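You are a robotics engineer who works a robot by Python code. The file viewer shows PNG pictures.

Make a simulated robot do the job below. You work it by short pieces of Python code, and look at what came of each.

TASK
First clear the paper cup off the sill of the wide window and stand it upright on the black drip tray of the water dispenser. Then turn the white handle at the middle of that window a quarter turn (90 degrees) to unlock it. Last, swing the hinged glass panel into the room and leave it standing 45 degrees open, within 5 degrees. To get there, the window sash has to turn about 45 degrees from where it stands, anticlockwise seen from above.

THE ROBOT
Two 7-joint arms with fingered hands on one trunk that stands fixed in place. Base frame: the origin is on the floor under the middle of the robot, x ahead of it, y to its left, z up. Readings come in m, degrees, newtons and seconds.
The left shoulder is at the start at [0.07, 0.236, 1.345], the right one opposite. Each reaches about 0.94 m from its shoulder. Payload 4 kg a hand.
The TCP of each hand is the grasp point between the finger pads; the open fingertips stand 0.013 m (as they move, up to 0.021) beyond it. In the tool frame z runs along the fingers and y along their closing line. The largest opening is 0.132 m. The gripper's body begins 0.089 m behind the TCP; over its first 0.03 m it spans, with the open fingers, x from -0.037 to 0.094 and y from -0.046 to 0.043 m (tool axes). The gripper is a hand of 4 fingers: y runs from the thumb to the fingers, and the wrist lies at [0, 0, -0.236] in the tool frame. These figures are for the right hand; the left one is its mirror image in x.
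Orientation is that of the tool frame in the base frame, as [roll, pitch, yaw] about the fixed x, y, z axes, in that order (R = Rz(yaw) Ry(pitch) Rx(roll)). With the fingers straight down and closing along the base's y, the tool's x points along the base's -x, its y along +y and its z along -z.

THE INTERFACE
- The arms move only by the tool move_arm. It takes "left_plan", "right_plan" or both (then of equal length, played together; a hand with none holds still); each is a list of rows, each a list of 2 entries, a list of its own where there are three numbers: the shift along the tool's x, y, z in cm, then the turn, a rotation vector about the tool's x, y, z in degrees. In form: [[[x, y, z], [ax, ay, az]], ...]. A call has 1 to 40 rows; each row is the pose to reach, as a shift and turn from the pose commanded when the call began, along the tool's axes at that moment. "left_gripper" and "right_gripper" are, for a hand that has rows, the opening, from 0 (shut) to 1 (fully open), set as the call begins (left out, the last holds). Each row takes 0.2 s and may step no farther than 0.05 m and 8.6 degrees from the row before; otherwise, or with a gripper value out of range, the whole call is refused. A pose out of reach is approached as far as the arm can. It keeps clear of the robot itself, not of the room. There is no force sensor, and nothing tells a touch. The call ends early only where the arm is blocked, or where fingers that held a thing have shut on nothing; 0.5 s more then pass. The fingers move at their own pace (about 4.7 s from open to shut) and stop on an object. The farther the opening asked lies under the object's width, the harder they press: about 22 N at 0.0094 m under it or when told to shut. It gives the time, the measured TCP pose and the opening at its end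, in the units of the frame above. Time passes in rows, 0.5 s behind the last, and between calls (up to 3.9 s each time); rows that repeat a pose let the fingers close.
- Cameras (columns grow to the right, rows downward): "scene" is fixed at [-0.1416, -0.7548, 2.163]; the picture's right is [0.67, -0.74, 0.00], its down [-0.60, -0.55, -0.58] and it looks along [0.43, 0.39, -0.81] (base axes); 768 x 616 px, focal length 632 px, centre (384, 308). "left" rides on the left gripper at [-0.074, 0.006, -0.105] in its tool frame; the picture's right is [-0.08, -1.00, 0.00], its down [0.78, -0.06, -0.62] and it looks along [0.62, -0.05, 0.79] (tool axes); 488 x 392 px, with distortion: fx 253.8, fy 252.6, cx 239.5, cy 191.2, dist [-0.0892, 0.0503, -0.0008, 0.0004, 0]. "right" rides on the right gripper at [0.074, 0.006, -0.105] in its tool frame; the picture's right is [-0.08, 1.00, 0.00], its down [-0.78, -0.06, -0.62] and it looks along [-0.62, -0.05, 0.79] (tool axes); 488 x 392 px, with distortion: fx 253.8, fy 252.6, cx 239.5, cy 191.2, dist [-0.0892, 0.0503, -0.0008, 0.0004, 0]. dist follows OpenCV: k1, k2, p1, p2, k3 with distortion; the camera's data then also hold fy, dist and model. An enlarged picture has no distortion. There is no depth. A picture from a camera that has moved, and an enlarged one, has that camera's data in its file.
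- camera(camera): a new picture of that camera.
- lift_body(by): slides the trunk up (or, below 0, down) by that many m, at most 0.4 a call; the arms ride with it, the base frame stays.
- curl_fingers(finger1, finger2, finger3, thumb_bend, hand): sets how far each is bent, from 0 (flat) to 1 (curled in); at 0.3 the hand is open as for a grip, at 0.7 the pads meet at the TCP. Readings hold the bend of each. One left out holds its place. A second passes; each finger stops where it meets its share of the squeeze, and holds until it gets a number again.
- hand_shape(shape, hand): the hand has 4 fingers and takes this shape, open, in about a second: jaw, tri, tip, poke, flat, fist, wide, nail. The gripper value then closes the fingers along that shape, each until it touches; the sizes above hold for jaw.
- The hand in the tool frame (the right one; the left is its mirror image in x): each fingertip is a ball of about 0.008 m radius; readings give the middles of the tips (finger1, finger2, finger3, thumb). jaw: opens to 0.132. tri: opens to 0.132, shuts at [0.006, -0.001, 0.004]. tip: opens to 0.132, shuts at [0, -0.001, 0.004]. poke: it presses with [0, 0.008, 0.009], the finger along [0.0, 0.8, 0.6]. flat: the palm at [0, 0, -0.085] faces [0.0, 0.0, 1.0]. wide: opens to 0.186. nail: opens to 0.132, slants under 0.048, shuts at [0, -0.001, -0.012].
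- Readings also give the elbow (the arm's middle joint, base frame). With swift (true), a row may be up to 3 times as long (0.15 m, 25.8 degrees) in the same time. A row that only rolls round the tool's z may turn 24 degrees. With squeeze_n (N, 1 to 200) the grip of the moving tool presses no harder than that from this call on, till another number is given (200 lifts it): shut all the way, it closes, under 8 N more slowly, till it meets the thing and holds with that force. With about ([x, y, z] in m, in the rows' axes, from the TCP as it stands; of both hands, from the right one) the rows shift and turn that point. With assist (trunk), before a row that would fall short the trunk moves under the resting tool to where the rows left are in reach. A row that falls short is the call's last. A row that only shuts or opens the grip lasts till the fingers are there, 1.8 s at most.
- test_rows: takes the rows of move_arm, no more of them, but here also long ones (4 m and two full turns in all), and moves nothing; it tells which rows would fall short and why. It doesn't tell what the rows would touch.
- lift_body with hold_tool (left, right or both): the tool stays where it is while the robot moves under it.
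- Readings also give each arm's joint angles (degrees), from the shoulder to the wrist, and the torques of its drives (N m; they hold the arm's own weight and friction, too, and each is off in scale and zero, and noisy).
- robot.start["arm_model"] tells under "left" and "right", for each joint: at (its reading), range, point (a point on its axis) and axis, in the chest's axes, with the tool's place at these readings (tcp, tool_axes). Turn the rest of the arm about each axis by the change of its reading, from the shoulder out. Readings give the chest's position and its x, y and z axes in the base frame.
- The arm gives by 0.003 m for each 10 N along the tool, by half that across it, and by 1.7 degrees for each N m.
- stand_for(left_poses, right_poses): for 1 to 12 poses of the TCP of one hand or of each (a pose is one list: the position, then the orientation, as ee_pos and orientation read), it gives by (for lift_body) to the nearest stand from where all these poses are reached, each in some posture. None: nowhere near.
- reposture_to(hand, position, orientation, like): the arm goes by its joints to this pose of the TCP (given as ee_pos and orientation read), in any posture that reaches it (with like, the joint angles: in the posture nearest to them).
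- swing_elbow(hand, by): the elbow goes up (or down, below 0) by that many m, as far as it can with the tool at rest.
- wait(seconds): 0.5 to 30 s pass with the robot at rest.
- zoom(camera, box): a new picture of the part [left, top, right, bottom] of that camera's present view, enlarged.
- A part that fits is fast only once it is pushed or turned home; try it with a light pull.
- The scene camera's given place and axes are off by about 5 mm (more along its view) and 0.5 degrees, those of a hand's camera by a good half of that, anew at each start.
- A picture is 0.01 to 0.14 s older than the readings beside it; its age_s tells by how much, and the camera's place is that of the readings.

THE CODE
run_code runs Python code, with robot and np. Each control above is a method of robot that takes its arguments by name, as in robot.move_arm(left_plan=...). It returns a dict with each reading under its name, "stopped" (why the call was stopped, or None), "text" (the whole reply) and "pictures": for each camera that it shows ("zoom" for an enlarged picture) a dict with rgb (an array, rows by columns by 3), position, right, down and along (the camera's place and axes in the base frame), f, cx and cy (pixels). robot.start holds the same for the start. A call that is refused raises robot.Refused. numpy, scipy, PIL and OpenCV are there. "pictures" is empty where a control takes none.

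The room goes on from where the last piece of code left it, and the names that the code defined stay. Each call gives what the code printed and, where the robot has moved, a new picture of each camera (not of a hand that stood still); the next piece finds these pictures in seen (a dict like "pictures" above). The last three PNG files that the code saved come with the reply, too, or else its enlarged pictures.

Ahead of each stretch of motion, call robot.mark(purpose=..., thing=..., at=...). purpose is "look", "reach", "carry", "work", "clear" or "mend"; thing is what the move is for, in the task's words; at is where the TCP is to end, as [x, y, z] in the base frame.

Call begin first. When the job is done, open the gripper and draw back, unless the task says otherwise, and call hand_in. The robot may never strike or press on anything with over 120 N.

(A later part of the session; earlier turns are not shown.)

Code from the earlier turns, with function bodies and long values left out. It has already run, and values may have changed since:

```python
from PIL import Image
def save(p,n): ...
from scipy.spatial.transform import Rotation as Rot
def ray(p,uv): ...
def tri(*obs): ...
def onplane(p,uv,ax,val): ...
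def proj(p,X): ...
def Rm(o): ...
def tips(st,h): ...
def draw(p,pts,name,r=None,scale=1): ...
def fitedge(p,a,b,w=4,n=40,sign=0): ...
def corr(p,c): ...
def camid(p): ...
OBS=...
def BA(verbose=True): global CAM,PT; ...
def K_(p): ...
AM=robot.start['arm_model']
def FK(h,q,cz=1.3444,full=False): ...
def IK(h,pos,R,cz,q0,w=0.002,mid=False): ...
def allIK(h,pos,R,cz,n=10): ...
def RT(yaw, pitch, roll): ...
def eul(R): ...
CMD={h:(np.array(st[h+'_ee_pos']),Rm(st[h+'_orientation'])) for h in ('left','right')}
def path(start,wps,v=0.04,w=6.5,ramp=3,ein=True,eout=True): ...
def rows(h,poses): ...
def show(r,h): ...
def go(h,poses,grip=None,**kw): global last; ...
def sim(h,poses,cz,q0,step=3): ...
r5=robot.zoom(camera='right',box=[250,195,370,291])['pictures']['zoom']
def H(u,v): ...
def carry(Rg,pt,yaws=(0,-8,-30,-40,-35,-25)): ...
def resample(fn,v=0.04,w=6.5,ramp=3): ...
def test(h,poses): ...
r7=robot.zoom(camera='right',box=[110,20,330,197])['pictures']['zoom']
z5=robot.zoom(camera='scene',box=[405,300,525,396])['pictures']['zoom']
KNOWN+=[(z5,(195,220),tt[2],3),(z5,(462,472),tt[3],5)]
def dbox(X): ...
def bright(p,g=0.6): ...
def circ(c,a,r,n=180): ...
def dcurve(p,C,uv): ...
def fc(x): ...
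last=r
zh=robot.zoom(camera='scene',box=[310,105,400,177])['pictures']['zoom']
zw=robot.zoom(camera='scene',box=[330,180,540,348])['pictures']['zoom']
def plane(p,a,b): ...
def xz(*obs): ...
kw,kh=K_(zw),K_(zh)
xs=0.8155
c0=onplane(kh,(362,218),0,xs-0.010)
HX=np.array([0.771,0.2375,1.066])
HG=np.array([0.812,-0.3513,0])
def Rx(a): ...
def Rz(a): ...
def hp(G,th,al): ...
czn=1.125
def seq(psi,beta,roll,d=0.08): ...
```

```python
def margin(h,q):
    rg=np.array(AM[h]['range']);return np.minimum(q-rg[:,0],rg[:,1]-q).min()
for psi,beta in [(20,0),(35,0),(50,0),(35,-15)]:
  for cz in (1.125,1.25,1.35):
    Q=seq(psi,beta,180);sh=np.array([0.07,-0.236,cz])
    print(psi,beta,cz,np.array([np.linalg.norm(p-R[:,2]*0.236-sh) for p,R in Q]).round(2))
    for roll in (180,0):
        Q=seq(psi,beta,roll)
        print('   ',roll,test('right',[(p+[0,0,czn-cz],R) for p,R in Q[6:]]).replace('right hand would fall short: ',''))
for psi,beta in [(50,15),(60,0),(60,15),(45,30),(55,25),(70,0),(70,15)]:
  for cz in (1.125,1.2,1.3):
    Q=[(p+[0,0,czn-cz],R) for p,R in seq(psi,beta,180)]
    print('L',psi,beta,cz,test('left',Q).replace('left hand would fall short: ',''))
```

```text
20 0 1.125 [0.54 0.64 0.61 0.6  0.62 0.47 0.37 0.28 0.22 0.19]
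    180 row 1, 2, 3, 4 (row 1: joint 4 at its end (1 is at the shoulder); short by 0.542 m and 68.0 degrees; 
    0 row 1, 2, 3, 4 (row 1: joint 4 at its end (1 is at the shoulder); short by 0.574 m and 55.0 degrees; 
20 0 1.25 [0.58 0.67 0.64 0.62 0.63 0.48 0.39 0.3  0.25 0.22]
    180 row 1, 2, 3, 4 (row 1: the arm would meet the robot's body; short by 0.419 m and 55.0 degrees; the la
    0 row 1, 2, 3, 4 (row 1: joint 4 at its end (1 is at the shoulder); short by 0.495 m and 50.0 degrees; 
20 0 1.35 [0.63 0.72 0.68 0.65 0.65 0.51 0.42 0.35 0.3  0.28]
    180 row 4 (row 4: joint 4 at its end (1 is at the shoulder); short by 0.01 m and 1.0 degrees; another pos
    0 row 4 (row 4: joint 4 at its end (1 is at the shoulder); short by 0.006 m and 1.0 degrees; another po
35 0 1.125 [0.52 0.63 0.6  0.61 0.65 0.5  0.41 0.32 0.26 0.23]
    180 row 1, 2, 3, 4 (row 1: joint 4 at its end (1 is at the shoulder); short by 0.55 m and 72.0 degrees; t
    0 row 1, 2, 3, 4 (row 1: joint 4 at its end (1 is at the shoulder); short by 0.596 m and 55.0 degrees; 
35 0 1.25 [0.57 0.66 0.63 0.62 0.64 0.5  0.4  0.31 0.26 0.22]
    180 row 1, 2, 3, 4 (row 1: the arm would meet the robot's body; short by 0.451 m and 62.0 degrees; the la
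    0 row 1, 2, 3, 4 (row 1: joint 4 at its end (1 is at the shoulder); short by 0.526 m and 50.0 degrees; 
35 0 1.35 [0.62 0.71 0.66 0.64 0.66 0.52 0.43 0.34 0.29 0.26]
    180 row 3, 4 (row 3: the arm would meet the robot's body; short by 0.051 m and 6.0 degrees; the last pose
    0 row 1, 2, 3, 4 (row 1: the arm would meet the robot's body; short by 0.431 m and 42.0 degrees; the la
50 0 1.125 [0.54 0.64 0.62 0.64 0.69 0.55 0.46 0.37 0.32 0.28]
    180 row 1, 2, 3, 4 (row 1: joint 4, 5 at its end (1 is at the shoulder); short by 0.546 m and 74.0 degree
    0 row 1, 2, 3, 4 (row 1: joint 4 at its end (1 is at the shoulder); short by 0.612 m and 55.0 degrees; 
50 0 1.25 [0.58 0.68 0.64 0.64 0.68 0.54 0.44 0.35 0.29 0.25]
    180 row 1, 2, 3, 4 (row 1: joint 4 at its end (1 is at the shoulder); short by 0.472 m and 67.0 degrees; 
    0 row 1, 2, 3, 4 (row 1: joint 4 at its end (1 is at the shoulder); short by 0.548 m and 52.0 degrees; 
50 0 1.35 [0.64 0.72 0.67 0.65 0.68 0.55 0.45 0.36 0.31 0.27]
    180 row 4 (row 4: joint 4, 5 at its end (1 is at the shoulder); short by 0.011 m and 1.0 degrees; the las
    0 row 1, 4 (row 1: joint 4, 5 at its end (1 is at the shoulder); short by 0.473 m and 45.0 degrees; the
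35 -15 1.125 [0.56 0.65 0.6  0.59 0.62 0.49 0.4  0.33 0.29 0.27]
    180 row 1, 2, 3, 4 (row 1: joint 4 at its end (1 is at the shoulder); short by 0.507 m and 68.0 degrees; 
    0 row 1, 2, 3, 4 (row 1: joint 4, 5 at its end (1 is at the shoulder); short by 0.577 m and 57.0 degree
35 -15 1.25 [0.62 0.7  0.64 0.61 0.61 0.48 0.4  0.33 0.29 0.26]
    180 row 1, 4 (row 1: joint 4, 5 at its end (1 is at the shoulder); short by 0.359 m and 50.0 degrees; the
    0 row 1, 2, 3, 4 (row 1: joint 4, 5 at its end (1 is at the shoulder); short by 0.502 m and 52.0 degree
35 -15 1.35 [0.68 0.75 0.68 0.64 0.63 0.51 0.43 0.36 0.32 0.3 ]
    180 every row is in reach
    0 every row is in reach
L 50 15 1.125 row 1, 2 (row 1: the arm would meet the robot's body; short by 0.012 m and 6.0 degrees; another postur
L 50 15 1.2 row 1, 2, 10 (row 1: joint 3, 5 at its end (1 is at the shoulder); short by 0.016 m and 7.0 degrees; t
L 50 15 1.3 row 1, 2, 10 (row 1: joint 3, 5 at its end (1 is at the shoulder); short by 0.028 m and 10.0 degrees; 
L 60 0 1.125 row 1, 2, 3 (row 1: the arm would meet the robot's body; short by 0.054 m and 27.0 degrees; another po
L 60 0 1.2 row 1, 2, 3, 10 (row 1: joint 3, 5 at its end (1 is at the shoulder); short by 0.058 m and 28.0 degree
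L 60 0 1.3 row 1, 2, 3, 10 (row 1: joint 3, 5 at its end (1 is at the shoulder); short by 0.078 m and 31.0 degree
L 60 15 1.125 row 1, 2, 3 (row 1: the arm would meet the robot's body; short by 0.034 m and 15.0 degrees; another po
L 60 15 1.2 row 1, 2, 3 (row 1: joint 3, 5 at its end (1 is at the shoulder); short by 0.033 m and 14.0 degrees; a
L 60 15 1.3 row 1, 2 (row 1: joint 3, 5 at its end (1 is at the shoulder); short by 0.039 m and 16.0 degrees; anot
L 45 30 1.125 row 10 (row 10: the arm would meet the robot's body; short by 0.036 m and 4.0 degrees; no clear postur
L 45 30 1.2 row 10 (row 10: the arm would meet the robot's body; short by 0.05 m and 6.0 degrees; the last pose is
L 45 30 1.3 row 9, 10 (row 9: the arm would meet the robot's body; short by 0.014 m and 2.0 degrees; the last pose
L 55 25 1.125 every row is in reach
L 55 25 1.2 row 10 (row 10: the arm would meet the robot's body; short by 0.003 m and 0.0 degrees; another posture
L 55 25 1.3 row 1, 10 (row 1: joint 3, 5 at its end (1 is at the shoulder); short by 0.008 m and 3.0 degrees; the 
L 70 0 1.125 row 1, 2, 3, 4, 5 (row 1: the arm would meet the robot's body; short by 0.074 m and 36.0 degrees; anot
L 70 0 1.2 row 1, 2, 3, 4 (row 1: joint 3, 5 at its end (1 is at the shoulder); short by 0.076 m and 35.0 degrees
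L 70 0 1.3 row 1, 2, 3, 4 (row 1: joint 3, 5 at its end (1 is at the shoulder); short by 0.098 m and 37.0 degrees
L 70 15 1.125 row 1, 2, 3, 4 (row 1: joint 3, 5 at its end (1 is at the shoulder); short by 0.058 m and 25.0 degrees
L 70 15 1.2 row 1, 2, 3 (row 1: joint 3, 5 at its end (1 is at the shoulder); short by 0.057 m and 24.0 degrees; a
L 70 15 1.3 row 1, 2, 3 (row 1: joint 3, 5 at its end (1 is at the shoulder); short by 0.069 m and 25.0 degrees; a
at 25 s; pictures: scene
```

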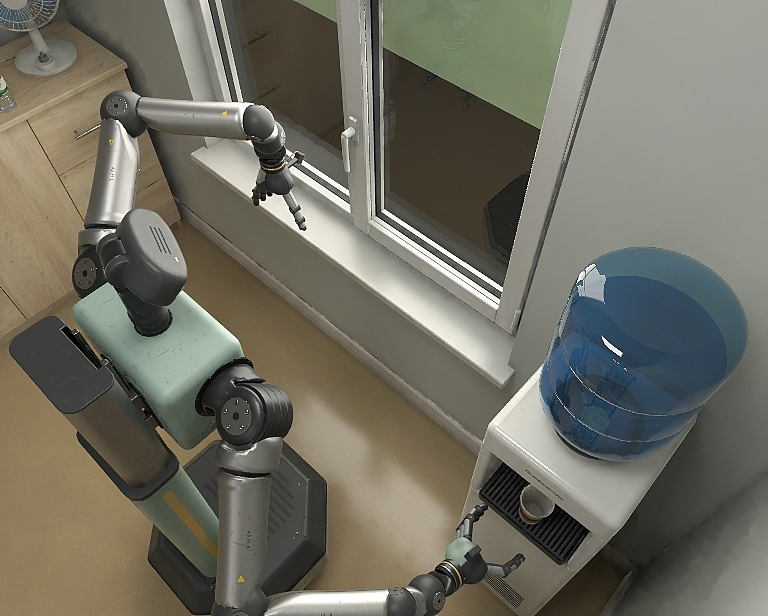

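```python
CMD['right']=(CMD['right'][0]+[-0.001,0.001,0.003],CMD['right'][1])
def test2(Lp,Rp_):
    n=max(len(Lp),len(Rp_));Lp=Lp+[Lp[-1]]*(n-len(Lp));Rp_=Rp_+[Rp_[-1]]*(n-len(Rp_))
    return [l[:150] for l in robot.test_rows(left_plan=rows('left',Lp),right_plan=rows('right',Rp_))['text'].split('\n') if 'fingertips' not in l]
LP=path(CMD['left'],[((0.46,0.42,0.97),CMD['left'][1])],v=0.035);print(len(LP),test('left',LP))
for psi in (20,30):
  for y1,y2,y3 in [(-10,0,15),(-30,-25,5),(-40,-35,0),(5,15,25)]:
    Q=seq(psi,0,180)
    A=path(CMD['right'],[((0.30,-0.52,0.755),RT(y1,24,180)),((0.385,-0.36,0.78),RT(y2,24,180)),((0.56,-0.12,0.87),RT(y3,14,180)),Q[0]],v=0.046,w=7.5)
    print(psi,y1,len(A),test2(LP,A+Q[1:8]))
Q=seq(25,0,180)
sim('right',A[:-1]+Q[:7],czn,last['right_joint angles'],2)
```

```text
9 every row is in reach
20 -10 24 ["right hand would fall short: row 31 (row 31: the arm would meet the robot's body; short by 0.043 m and 5.0 degrees; another posture of the arm reaches"]
20 -30 24 ["right hand would fall short: row 31 (row 31: the arm would meet the robot's body; short by 0.042 m and 5.0 degrees; another posture of the arm reaches"]
20 -40 25 ["right hand would fall short: row 32 (row 32: the arm would meet the robot's body; short by 0.043 m and 5.0 degrees; another posture of the arm reaches"]
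20 5 24 ["right hand would fall short: row 31 (row 31: the arm would meet the robot's body; short by 0.04 m and 5.0 degrees; another posture of the arm reaches "]
30 -10 24 ["right hand would fall short: row 30, 31 (row 30: the arm would meet the robot's body; short by 0.042 m and 5.0 degrees; another posture of the arm rea"]
30 -30 24 ["right hand would fall short: row 30, 31 (row 30: the arm would meet the robot's body; short by 0.042 m and 5.0 degrees; another posture of the arm rea"]
30 -40 25 ["right hand would fall short: row 31, 32 (row 31: the arm would meet the robot's body; short by 0.04 m and 5.0 degrees; another posture of the arm reac"]
30 5 24 ["right hand would fall short: row 30, 31 (row 30: the arm would meet the robot's body; short by 0.041 m and 5.0 degrees; another posture of the arm rea"]
0 [ 0.3147 -0.6439  0.7491] [-55.  26.  55. 104. -31.  14. -46.] 0.0 [-0.1661 -0.4109  0.9382]
2 [ 0.3    -0.5711  0.7518] [-60.  21.  54. 113. -33.  15. -49.] 0.0 [-0.1932 -0.3853  0.9526]
4 [ 0.309  -0.4834  0.7584] [-63.  18.  50. 123. -33.  12. -52.] 0.0 [-0.2067 -0.3664  0.9585]
6 [ 0.3509 -0.4058  0.7699] [-59.  19.  43. 132. -33.   2. -52.] 0.0 [-0.1926 -0.3685  0.9385]
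8 [ 0.4038 -0.336   0.7865] [-50.  22.  33. 136. -33.  -9. -52.] 0.0 [-0.1541 -0.3808  0.9013]
10 [ 0.4574 -0.2683  0.809 ] [-37.  22.  22. 138. -33. -20. -54.] 0.0 [-0.0991 -0.3769  0.8552]
12 [ 0.5085 -0.2004  0.8361] [-24.  19.  10. 136. -32. -29. -57.] 0.0 [-0.0318 -0.3559  0.8144]
14 [ 0.5543 -0.1299  0.8659] [-11.  14.  -1. 132. -30. -37. -63.] 0.0 [ 0.0347 -0.3159  0.7879]
16 [ 0.5925 -0.0553  0.8962] [ -3.   4. -11. 126. -21. -41. -75.] 0.0 [ 0.0833 -0.2564  0.7775]
18 [0.6239 0.0226 0.9263] [  4.  -4. -20. 119.  -9. -41. -87.] 0.0 [ 0.1228 -0.2004  0.7823]
20 [0.6509 0.1021 0.9562] [ 11. -12. -28. 109.   1. -37. -96.] 0.0 [ 0.1602 -0.1511  0.7991]
22 [0.6717 0.1691 0.981 ] [ 17. -18. -31.  98.   6. -32. -99.] 0.0 [ 0.1904 -0.1127  0.8218]
24 [0.771  0.2375 0.986 ] [ 40. -23. -36.  64.  17. -20. -88.] 0.0 [ 0.2885 -0.0824  0.9006]
26 [0.771  0.1682 1.026 ] [  59.  -10.  -52.   74.   13.  -66. -115.] 0.0 [ 0.3692 -0.1506  0.9675]
28 [0.6407 0.1296 1.066 ] [  55.   -2.  -51.  105.   -1.  -90. -136.] 0.0 [ 0.3634 -0.1981  0.9407]
29 [0.5598 0.0925 1.066 ] [  38.   -4.  -41.  125.   -2.  -95. -154.] 0.0 [ 0.3022 -0.1917  0.8689]
at 25 s; pictures: scene
```

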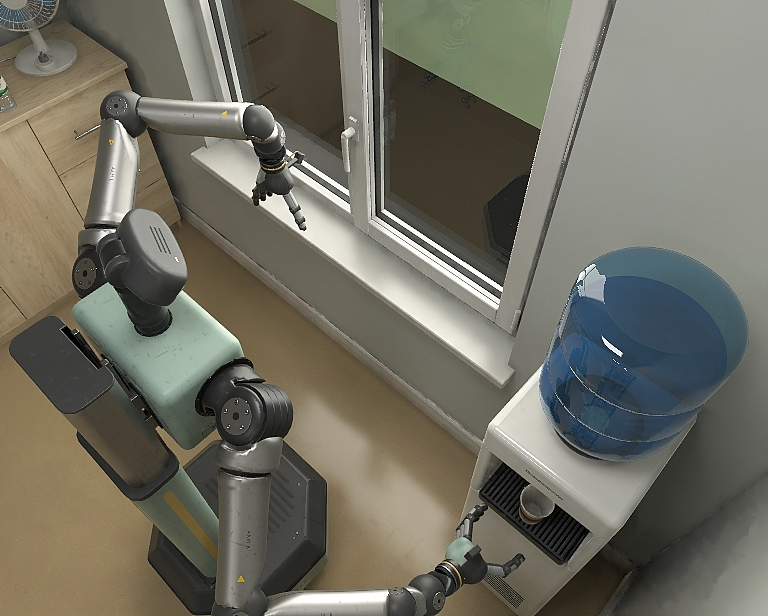

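```python
def full(psi,beta,roll,a1,cz2,d=0.08):
    G=(HX+[0,0,-d],RT(psi,beta,roll));dz=np.array([0,0,czn-cz2])
    Q=[G]+[hp(G,t,0) for t in (30,60,92)]+[hp(G,90,a1)]
    Q2=[hp(G,90,a) for a in (a1,25,35,42,48)]
    p,R=hp(G,90,45);Q2+=[(p+Rz(45)@np.array([-0.05,0,0.005]),R),(p+Rz(45)@np.array([-0.11,-0.05,-0.03]),R)]
    return (G[0]-G[1][:,2]*0.10,G[1]),Q+[(p+dz,R) for p,R in Q2]
for roll in (180,0):
 for psi in (10,15,20,25):
  for cz2 in (1.38,1.44):
    P0,Q=full(psi,0,roll,12,cz2)
    rr=[180,180,180] if roll==180 else [205,240,295]
    A=path(CMD['right'],[((0.30,-0.52,0.755),RT(-10,24,rr[0])),((0.385,-0.36,0.78),RT(-3,22,rr[1])),((0.55,-0.11,0.87),RT(8,13,rr[2])),P0],v=0.046,w=9)
    try: print(roll,psi,cz2,len(A),test2(LP,A+Q))
    except robot.Refused as e: print(e)
```

```text
180 10 1.38 24 ["right hand would fall short: row 20, 32 (row 20: the arm would meet the robot's body; short by 0.044 m and 2.0 degrees; another posture of the arm rea"]
180 10 1.44 24 ["right hand would fall short: row 20 (row 20: the arm would meet the robot's body; short by 0.044 m and 2.0 degrees; another posture of the arm reaches"]
180 15 1.38 24 ['every row is in reach']
180 15 1.44 24 ['every row is in reach']
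180 20 1.38 24 ['every row is in reach']
180 20 1.44 24 ['every row is in reach']
180 25 1.38 24 ['right hand would fall short: row 35 (row 35: joint 4 at its end (1 is at the shoulder); short by 0.011 m and 1.0 degrees; another posture of the arm r']
180 25 1.44 24 ['every row is in reach']
0 10 1.38 24 ["right hand would fall short: row 19, 25, 32 (row 19: the arm would meet the robot's body; short by 0.023 m and 4.0 degrees; another posture of the arm"]
0 10 1.44 24 ["right hand would fall short: row 19, 25 (row 19: the arm would meet the robot's body; short by 0.023 m and 4.0 degrees; another posture of the arm rea"]
0 15 1.38 24 ["right hand would fall short: row 20 (row 20: the arm would meet the robot's body; short by 0.022 m and 4.0 degrees; another posture of the arm reaches"]
0 15 1.44 24 ["right hand would fall short: row 20 (row 20: the arm would meet the robot's body; short by 0.022 m and 4.0 degrees; another posture of the arm reaches"]
0 20 1.38 24 ["right hand would fall short: row 21 (row 21: the arm would meet the robot's body; short by 0.022 m and 4.0 degrees; another posture of the arm reaches"]
0 20 1.44 24 ["right hand would fall short: row 21 (row 21: the arm would meet the robot's body; short by 0.022 m and 4.0 degrees; another posture of the arm reaches"]
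0 25 1.38 24 ['right hand would fall short: row 35 (row 35: joint 4 at its end (1 is at the shoulder); short by 0.011 m and 1.0 degrees; another posture of the arm r']
0 25 1.44 24 ['every row is in reach']
at 25 s; pictures: scene
```

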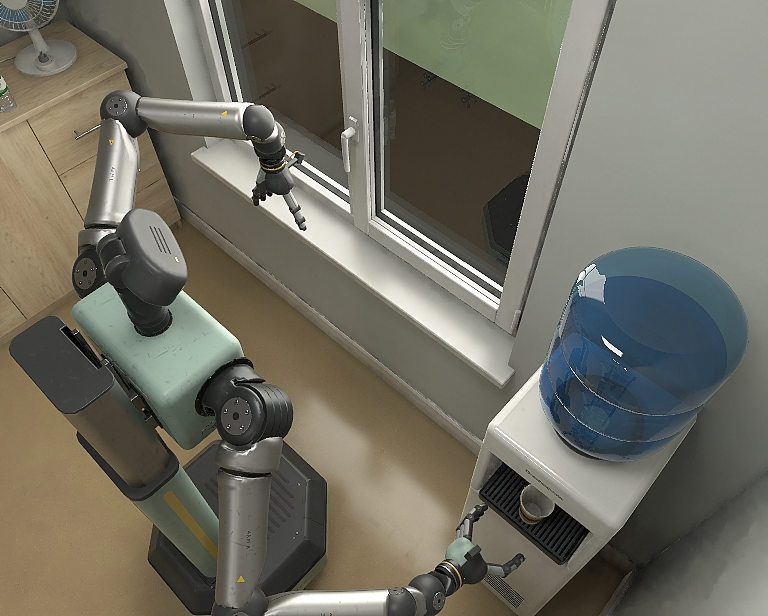

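```python
P0,Q=full(20,0,180,12,1.42)
A=path(CMD['right'],[((0.305,-0.52,0.758),RT(-10,24,180)),((0.39,-0.36,0.79),RT(-2,21,180)),((0.555,-0.11,0.875),RT(10,12,180)),P0],v=0.046,w=7.5)
t=test2(LP,A+Q);print(len(A),t)
if t[0].startswith('every'):
    robot.mark(purpose='reach',thing='white handle of the window',at=Q[0][0].tolist())
    Lp=LP+[LP[-1]]*(len(A)-len(LP))
    r=robot.move_arm(left_plan=rows('left',Lp),right_plan=rows('right',A),right_gripper=0.42);last=r
    CMD['left']=Lp[-1];CMD['right']=A[-1];show(r,'left');show(r,'right')
```

```text
24 ['every row is in reach']
t 30.6 stopped None chest [0.0036, 0.0023, 1.1244]
  ee_pos [0.4581, 0.4196, 0.9699]
  orientation [-180.0, -0.1, -180.0]
  opening 0.1316
  bend [0.3, 0.3, 0.3, 0.3]
  joint angles [152.4, 58.1, -144.8, 107.8, -84.1, 27.4, -143.8]
  joint torques [12.45, -10.65, 8.27, -4.97, -0.14, 0.18, -0.02]
  elbow [0.1863, 0.5195, 1.2915]
  err [-0.0019 -0.0004 -0.0001] [-0.1     0.1     0.0001]
t 30.6 stopped None chest [0.0036, 0.0023, 1.1244]
  ee_pos [0.6759, 0.2063, 0.9819]
  orientation [-105.8, 89.8, -86.0]
  opening 0.0559
  bend [0.53, 0.53, 0.53, 0.53]
  joint angles [33.8, -11.4, -58.2, 87.5, 40.7, -33.4, -88.1]
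  joint torques [11.71, -9.86, 2.48, 6.67, -0.03, 1.23, 0.08]
  elbow [0.2688, -0.14, 0.856]
  err [-0.0011  0.003  -0.0041] [-0.1995 -0.0143 -0.2   ]
at 31 s; pictures: scene, right, left
```

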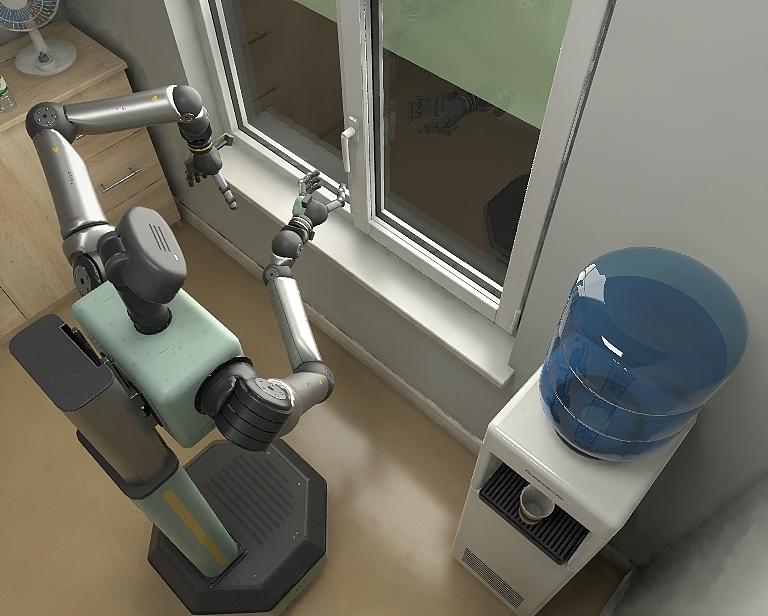

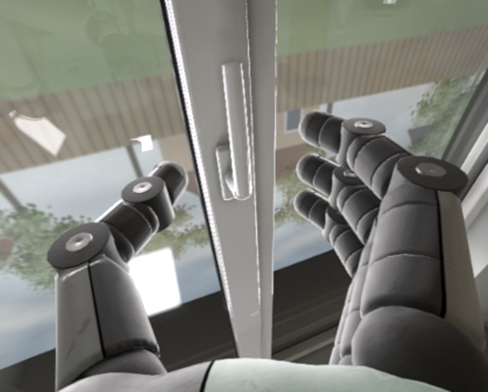

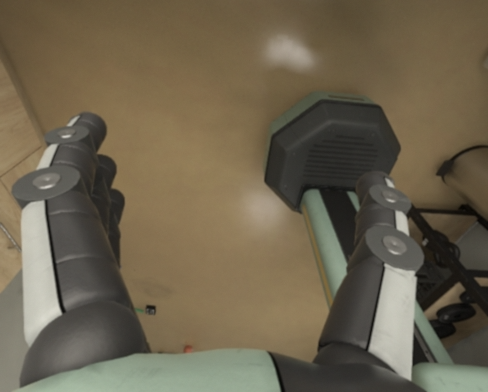

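```python
R4=seen['right'];rd4=last
r11=robot.zoom(camera='right',box=[185,130,285,210])['pictures']['zoom']; draw(r11,[],'a.png',scale=2)
r12=robot.zoom(camera='right',box=[185,50,285,130])['pictures']['zoom']; draw(r12,[],'b.png',scale=2)
z9=robot.zoom(camera='scene',box=[270,110,400,214])['pictures']['zoom']; draw(K_(z9),tips(last,'right'),'c.png',0.008)
print(proj(K_(r11),HX)*2,proj(K_(r12),HX+[0.004,0,-0.122])*2)
```

```text
[588.6055 606.304 ] [475.3729 129.4061]
at 31 s; pictures: a.png, b.png, c.png
```

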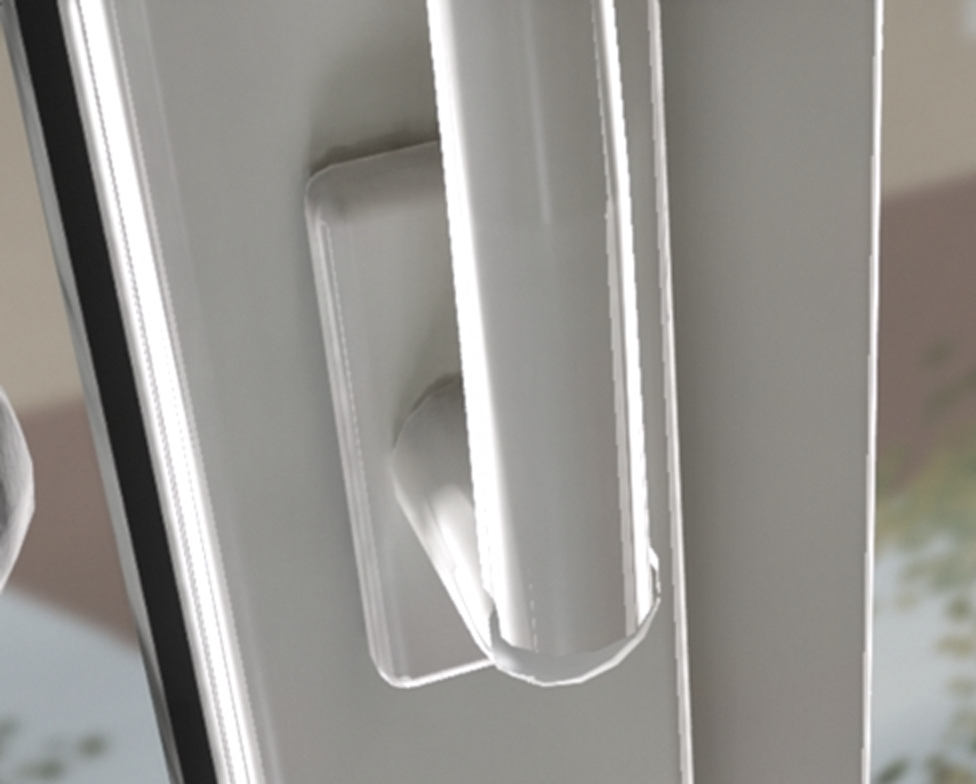

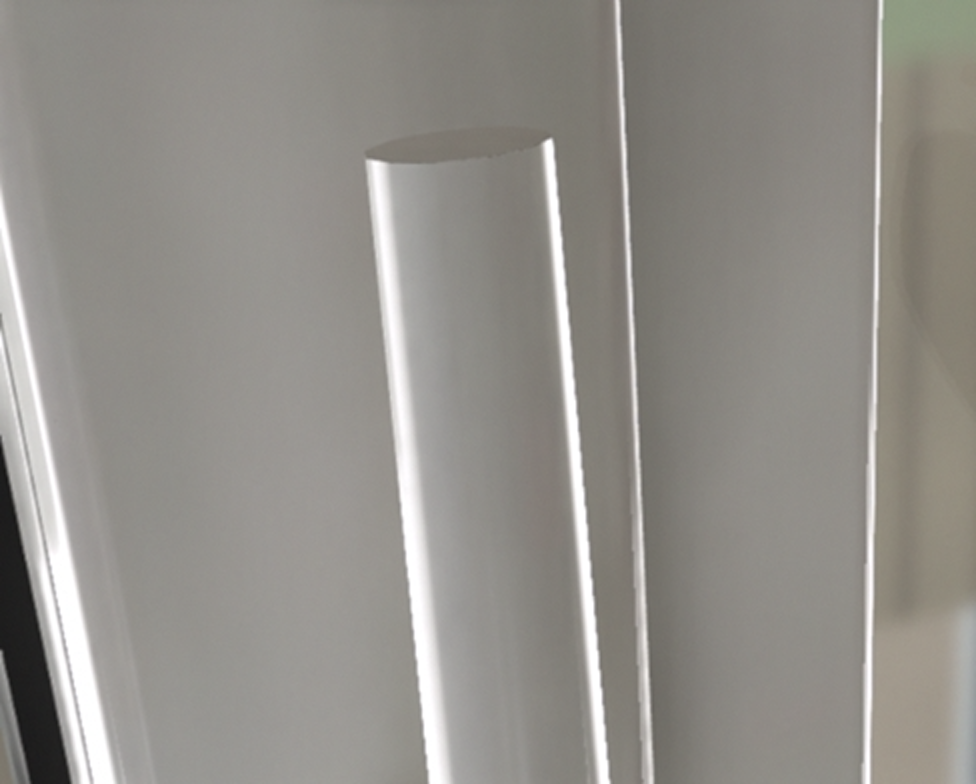

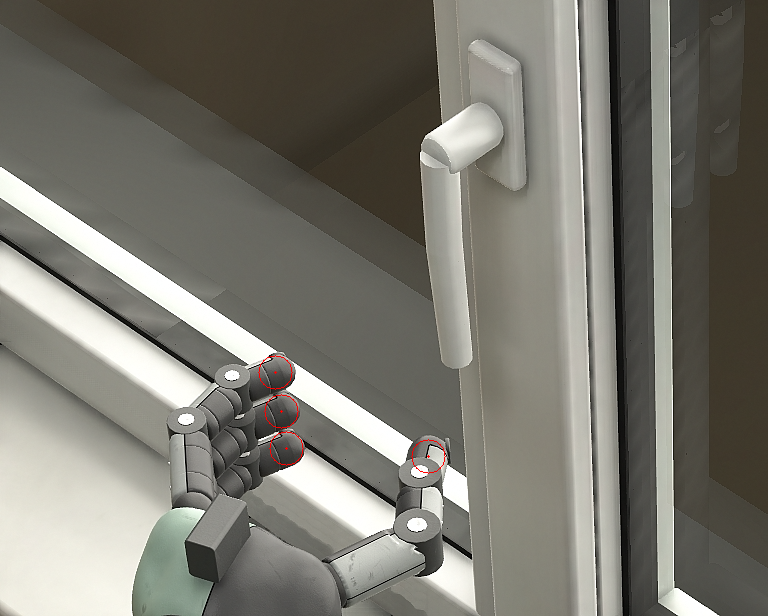

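```python
OBS['neck']=[(zh,(289,265)),(r11,H(573,596))]
OBS['lever end']=[(zh,(318,561)),(r12,H(459,145))]
OBS['rose lo']=[(zh,(403,315)),(r11,H(330,222))]
OBS['rose hi']=[(zh,(398,145)),(r11,H(395,682))]
tt=tips(rd4,'right');KNOWN+=[(z9,(277,372),tt[2],2.5),(z9,(282,410),tt[1],2.5),(z9,(286,448),tt[0],2.5)]
BA(False)
for n in ('neck','lever end','rose lo','rose hi','hinge top'): print(n,PT[n],[np.round(proj(K_(p),PT[n])-uv,1).tolist() for p,uv in OBS[n]])
print(CAM)
print(onplane(K_(r12),H(365,157),0,PT['lever end'][0]),onplane(K_(r12),H(553,137),0,PT['lever end'][0]))
yy=(PT['neck'][1]+PT['lever end'][1])/2
for uv in [(292,320),(301,410),(307,470),(313,520)]: print(onplane(K_(zh),uv,1,yy))
print(last['right_fingertips'])
```

```text
neck [0.7724 0.2378 1.066 ] [[2.6, 0.6], [4.3, 1.0]]
lever end [0.774  0.2365 0.9451] [[1.0, 0.5], [1.6, 0.5]]
rose lo [0.8058 0.2238 1.034 ] [[0.5, 0.2], [0.7, 0.2]]
rose hi [0.8068 0.2237 1.099 ] [[-0.5, -0.2], [-0.7, -0.2]]
hinge top [ 0.8112 -0.351   0.786 ] [[0.6, 1.1], [1.3, 1.5], [0.6, -1.5], [-0.1, 0.4], [0.3, -0.3]]
[[ 0.0016 -0.0071  0.0006  0.0009 -0.0023  0.0068]
 [-0.0002 -0.0009 -0.0028 -0.0004 -0.0007  0.    ]
 [ 0.      0.      0.     -0.     -0.      0.    ]]
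[0.774  0.2285 0.9448] [0.774  0.2441 0.9455]
[0.7704 0.2371 1.0465]
[0.7715 0.2371 1.0099]
[0.7722 0.2371 0.9848]
[0.7733 0.2371 0.9631]
[[0.0225, 0.0361, 0.0051], [-0.0002, 0.0361, 0.0052], [-0.0232, 0.0367, 0.0053], [0.0002, -0.0378, 0.0044]]
at 31 s; pictures: none, as the robot has not moved
```

```python
HX=np.array([0.7725,0.2367,1.066])
CMD['right']=(np.array(rd4['right_ee_pos']),Rm(rd4['right_orientation']))
Rh=RT(20,0,180);G=(HX+[0,0,-0.08]-Rh[:,2]*0.002+Rh[:,1]*0.001,Rh)
robot.mark(purpose='reach',thing='white handle of the window',at=G[0].tolist())
B=path(CMD['right'],[G],v=0.028)
t=test('right',B+[hp(G,t,0) for t in (30,60,92)]+[hp(G,90,12)]);print(t)
if t.startswith('every'):
    r=go('right',B);rfree=r
    z10=robot.zoom(camera='scene',box=[290,105,400,193])['pictures']['zoom']; save(z10,'a.png')
```

```text
every row is in reach
t 32.2 stopped None chest [0.0031, 0.0026, 1.1239]
  ee_pos [0.7694, 0.2363, 0.9895]
  orientation [-112.1, 89.8, -91.8]
  opening 0.0559
  bend [0.53, 0.53, 0.53, 0.53]
  joint angles [48.5, -16.0, -56.1, 63.3, 30.0, -28.5, -70.3]
  joint torques [14.59, -8.66, 3.14, 6.7, 0.52, 1.05, 0.02]
  elbow [0.3248, -0.117, 0.9191]
  err [-0.0009 -0.0007  0.0035] [-0.1999  0.0068  0.3   ]
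at 32 s; pictures: scene, right, a.png
```

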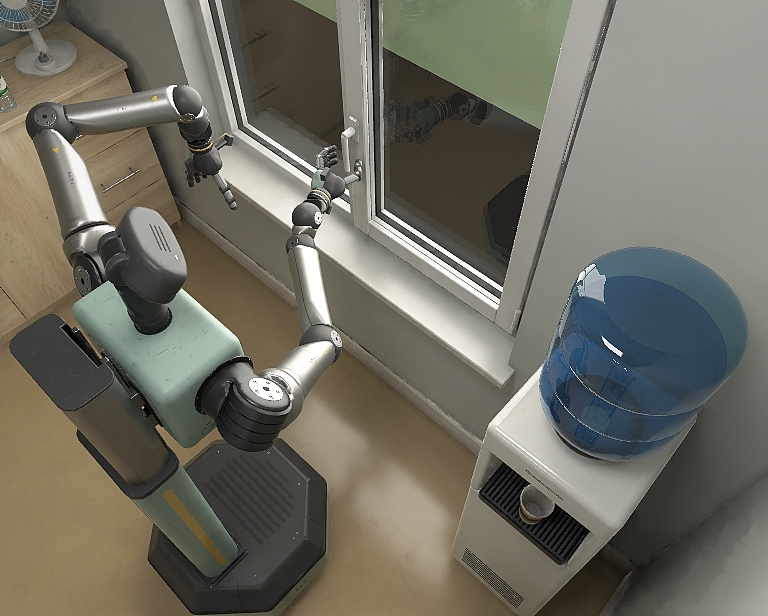

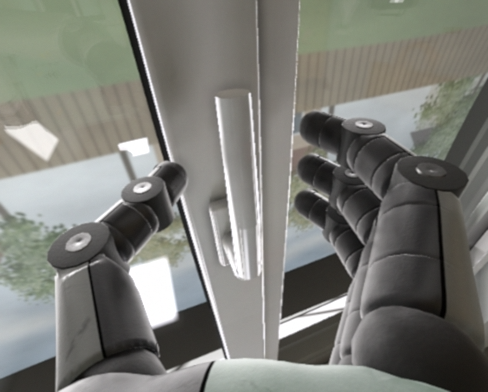

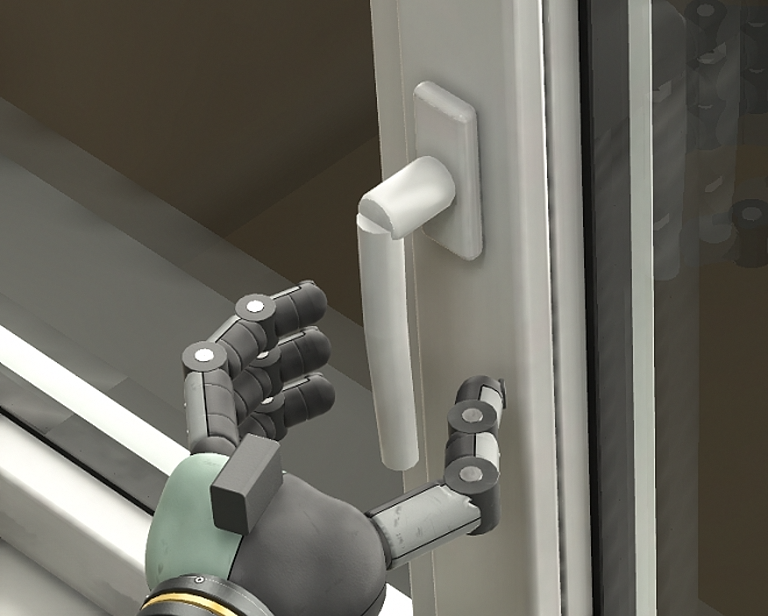

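```python
R5=seen['right']
r13=robot.zoom(camera='right',box=[185,60,285,140])['pictures']['zoom']; draw(K_(r13),[PT['lever end']],'a.png',0.008,scale=2)
r14=robot.zoom(camera='right',box=[175,190,300,290])['pictures']['zoom']; draw(K_(r14),[PT['neck']],'b.png',0.01,scale=2)
print(Rm(rfree['right_orientation']).T@(HX+[0,0,-0.08]-rfree['right_ee_pos']))
```

```text
[ 0.0035 -0.0007  0.0031]
at 32 s; pictures: a.png, b.png
```

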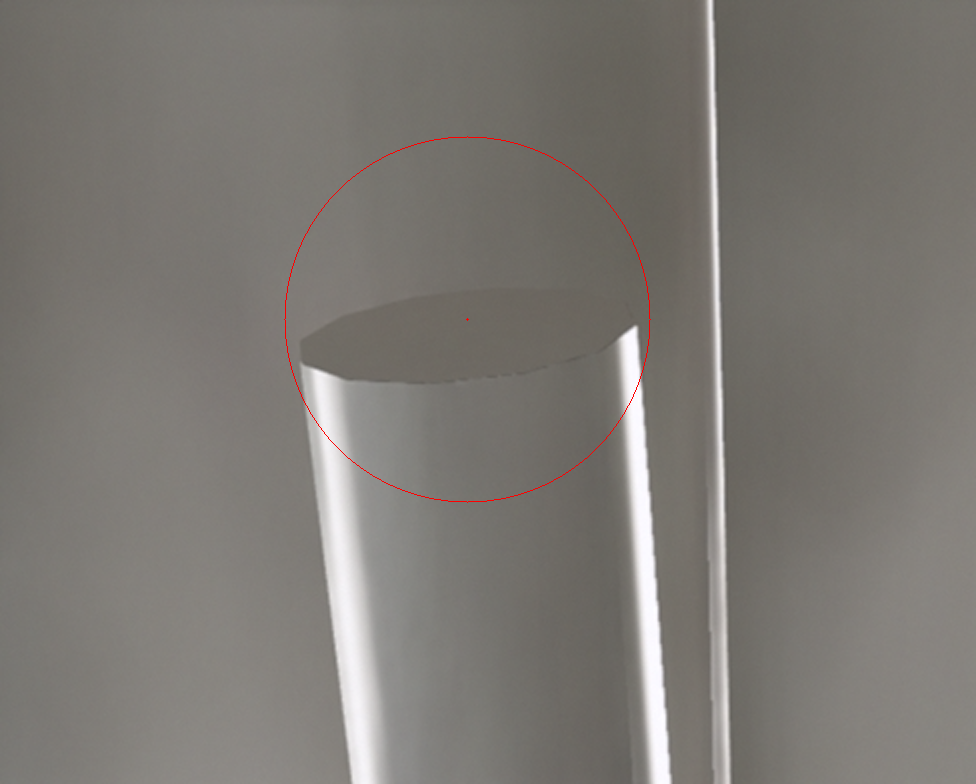

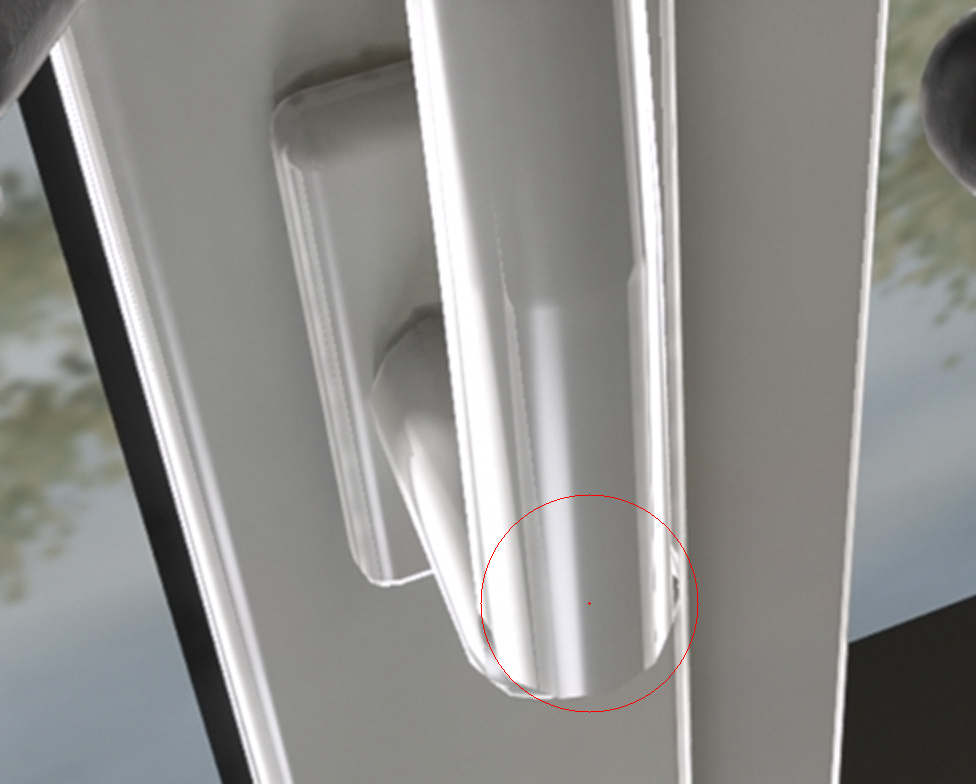

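```python
CMD['right']=(np.array(rfree['right_ee_pos']),Rm(rfree['right_orientation']))
G=(CMD['right'][0]+Rh[:,2]*0.0012+[0,0,-0.002],CMD['right'][1])
r=go('right',[G]*10,grip=0.0,squeeze_n=40);rgrip=r;print(r['right_fingertips'])
z10=robot.zoom(camera='scene',box=[290,105,400,193])['pictures']['zoom']; save(z10,'a.png')
```

```text
t 34.7 stopped None chest [0.0034, 0.0028, 1.1239]
  ee_pos [0.7716, 0.2368, 0.9862]
  orientation [-118.4, 89.8, -98.1]
  opening 0.0112
  bend [0.67, 0.67, 0.67, 0.66]
  joint angles [48.5, -16.1, -56.1, 62.7, 29.8, -28.1, -70.1]
  joint torques [14.59, -7.91, 3.28, 6.68, 0.85, 0.99, 0.05]
  elbow [0.3262, -0.1145, 0.9198]
  err [ 0.0011  0.0001 -0.0013] [ 0.0019  0.0219 -0.    ]
[[0.0224, 0.0114, 0.0045], [-0.0012, 0.0117, 0.0064], [-0.0232, 0.0119, 0.0051], [0.0001, -0.0156, 0.0031]]
at 35 s; pictures: scene, right, a.png
```

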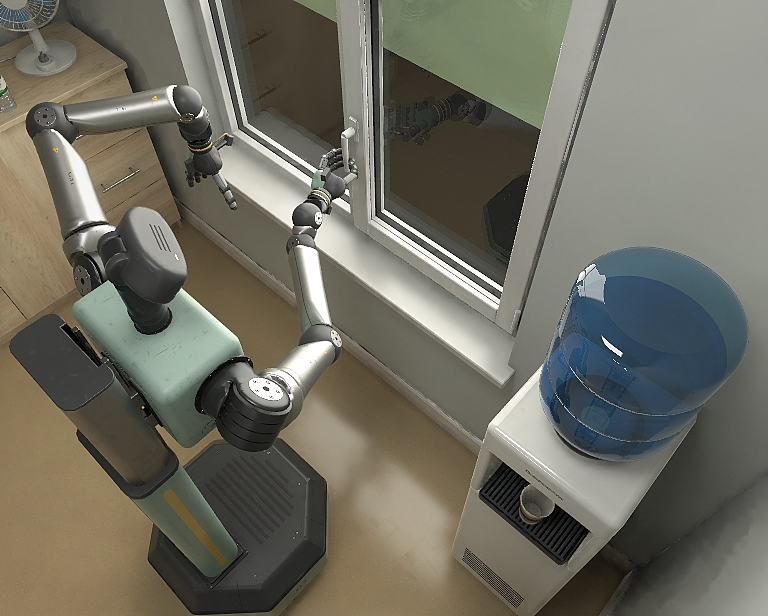

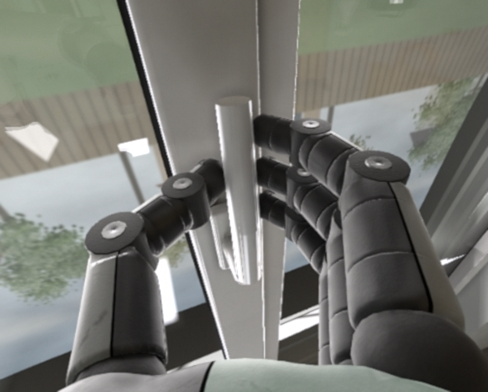

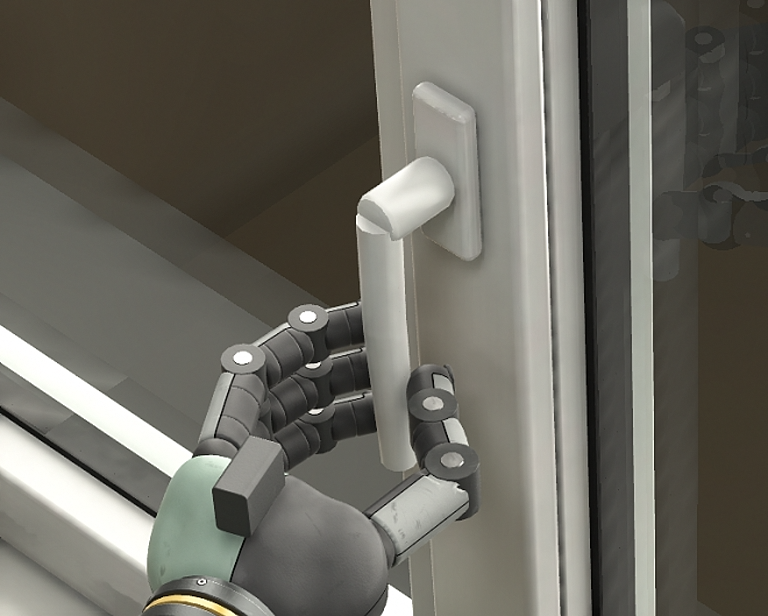

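```python
G=(np.array([0.7711,0.2368,0.9868]),CMD['right'][1]);CMD['right']=G
robot.mark(purpose='work',thing='white handle of the window',at=hp(G,90,0)[0].tolist())
r=go('right',[hp(G,t,0) for t in (2,5,8,10)]);print(r['right_fingertips'])
def lev(th,al=0): return [hp((HX+[0.0015,0,-0.121],np.eye(3)),th,al)[0],hp((HX,np.eye(3)),th,al)[0]]
z10=robot.zoom(camera='scene',box=[300,105,410,193])['pictures']['zoom']; draw(K_(z10),lev(10),'a.png',0.008)
```

```text
t 36.0 stopped None chest [0.0046, 0.0066, 1.1233]
  ee_pos [0.7696, 0.2338, 0.9884]
  orientation [-110.8, 80.8, -89.6]
  opening 0.0108
  bend [0.63, 0.65, 0.68, 0.67]
  joint angles [50.2, -13.4, -57.5, 66.1, 27.2, -34.2, -75.1]
  joint torques [14.73, 3.35, 7.17, 4.16, 4.17, -0.82, -0.35]
  elbow [0.3383, -0.1281, 0.9214]
  err [-0.0015  0.0108  0.0004] [0.9997 0.0815 0.8939]
[[0.0232, 0.0188, 0.007], [-0.0003, 0.0149, 0.0067], [-0.0232, 0.0119, 0.0051], [-0.0002, -0.0132, 0.0035]]
at 36 s; pictures: scene, right, a.png
```

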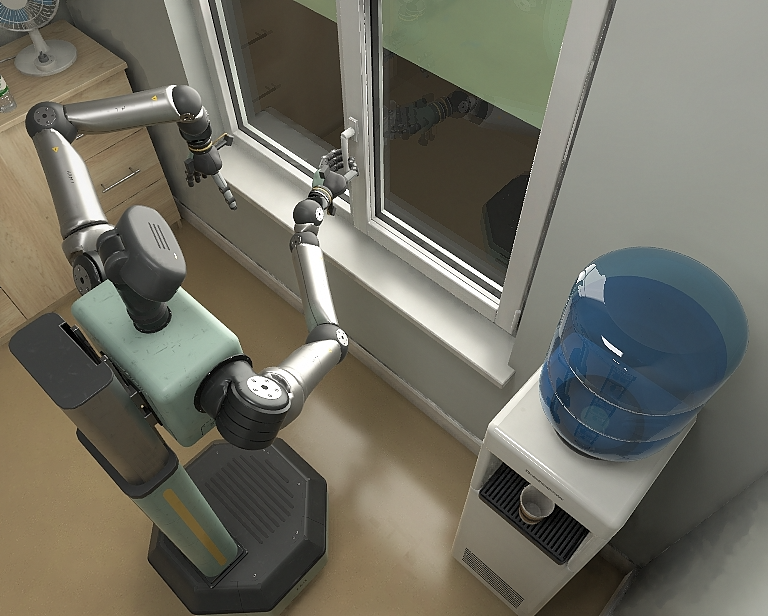

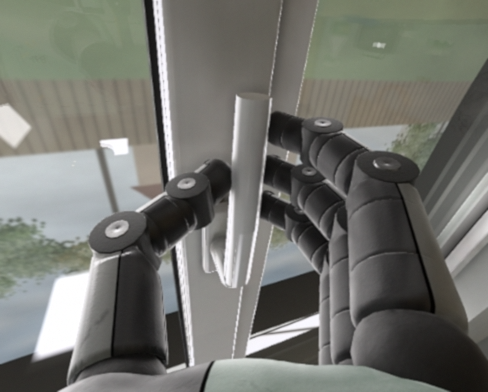

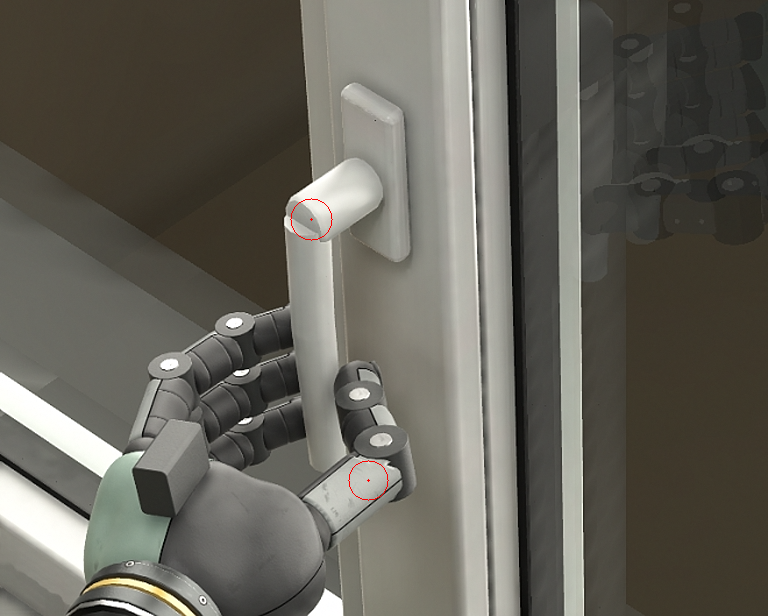

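```python
def wrench(r,r0,h='right'):
    q=np.array(r[h+'_joint angles']);p,R=FK(h,q);J=np.zeros((6,7))
    for i in range(7):
        d=q.copy();d[i]+=0.01;p2,R2_=FK(h,d);J[:3,i]=(p2-p)/np.radians(0.01);J[3:,i]=Rot.from_matrix(R2_@R.T).as_rotvec()/np.radians(0.01)
    dt=np.array(r[h+'_joint torques'])-r0[h+'_joint torques'];Wt=1/np.array([.6,.6,.3,.3,.15,.1,.05])
    return np.linalg.lstsq(J.T*Wt[:,None],dt*Wt,rcond=None)[0]
r10_=last
w=wrench(last,rfree);print(w,'torque about axis',np.cross(np.array(last['right_ee_pos'])-HX,w[:3])+w[3:])
r15=robot.zoom(camera='right',box=[200,60,300,140])['pictures']['zoom']; draw(K_(r15),[lev(t)[0] for t in (0,1,2,3)],'a.png',scale=2)
r16=robot.zoom(camera='right',box=[170,195,295,295])['pictures']['zoom']; draw(K_(r16),[HX],'b.png',0.01,scale=2)
zh2=robot.zoom(camera='scene',box=[310,105,400,177])['pictures']['zoom']
Image.fromarray(np.dstack([zh['rgb'][...,1],zh2['rgb'][...,1],zh2['rgb'][...,1]])).save('c.png')
for z in (zh,zh2): print(fitedge(z,(268,290),(274,370),w=8),fitedge(z,(324,310),(330,420),w=8),fitedge(z,(294,545),(296,562),w=8,n=10))
```

```text
[ -8.554  -22.8737  -0.2265  -0.4038   0.0654   0.7617] torque about axis [-2.1781  0.7286  0.8032]
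(array([266.5145, 290.6307]), array([271.7834, 370.6788]), 0.12298588044494145, 40) (array([323.8216, 310.5258]), array([328.0129, 420.5947]), 0.13795786172237243, 31) (array([293.8598, 545.5826]), array([296.0493, 562.5581]), 0.1370603537931607, 10)
(array([263.1552, 290.8707]), array([268.7063, 370.9019]), 0.1252197269166217, 39) (array([320.4241, 310.6891]), array([325.5286, 420.7306]), 0.2685864326218131, 36) (array([290.4375, 546.1296]), array([293.0571, 563.0335]), 0.08610623249300411, 10)
at 36 s; pictures: a.png, b.png, c.png
```

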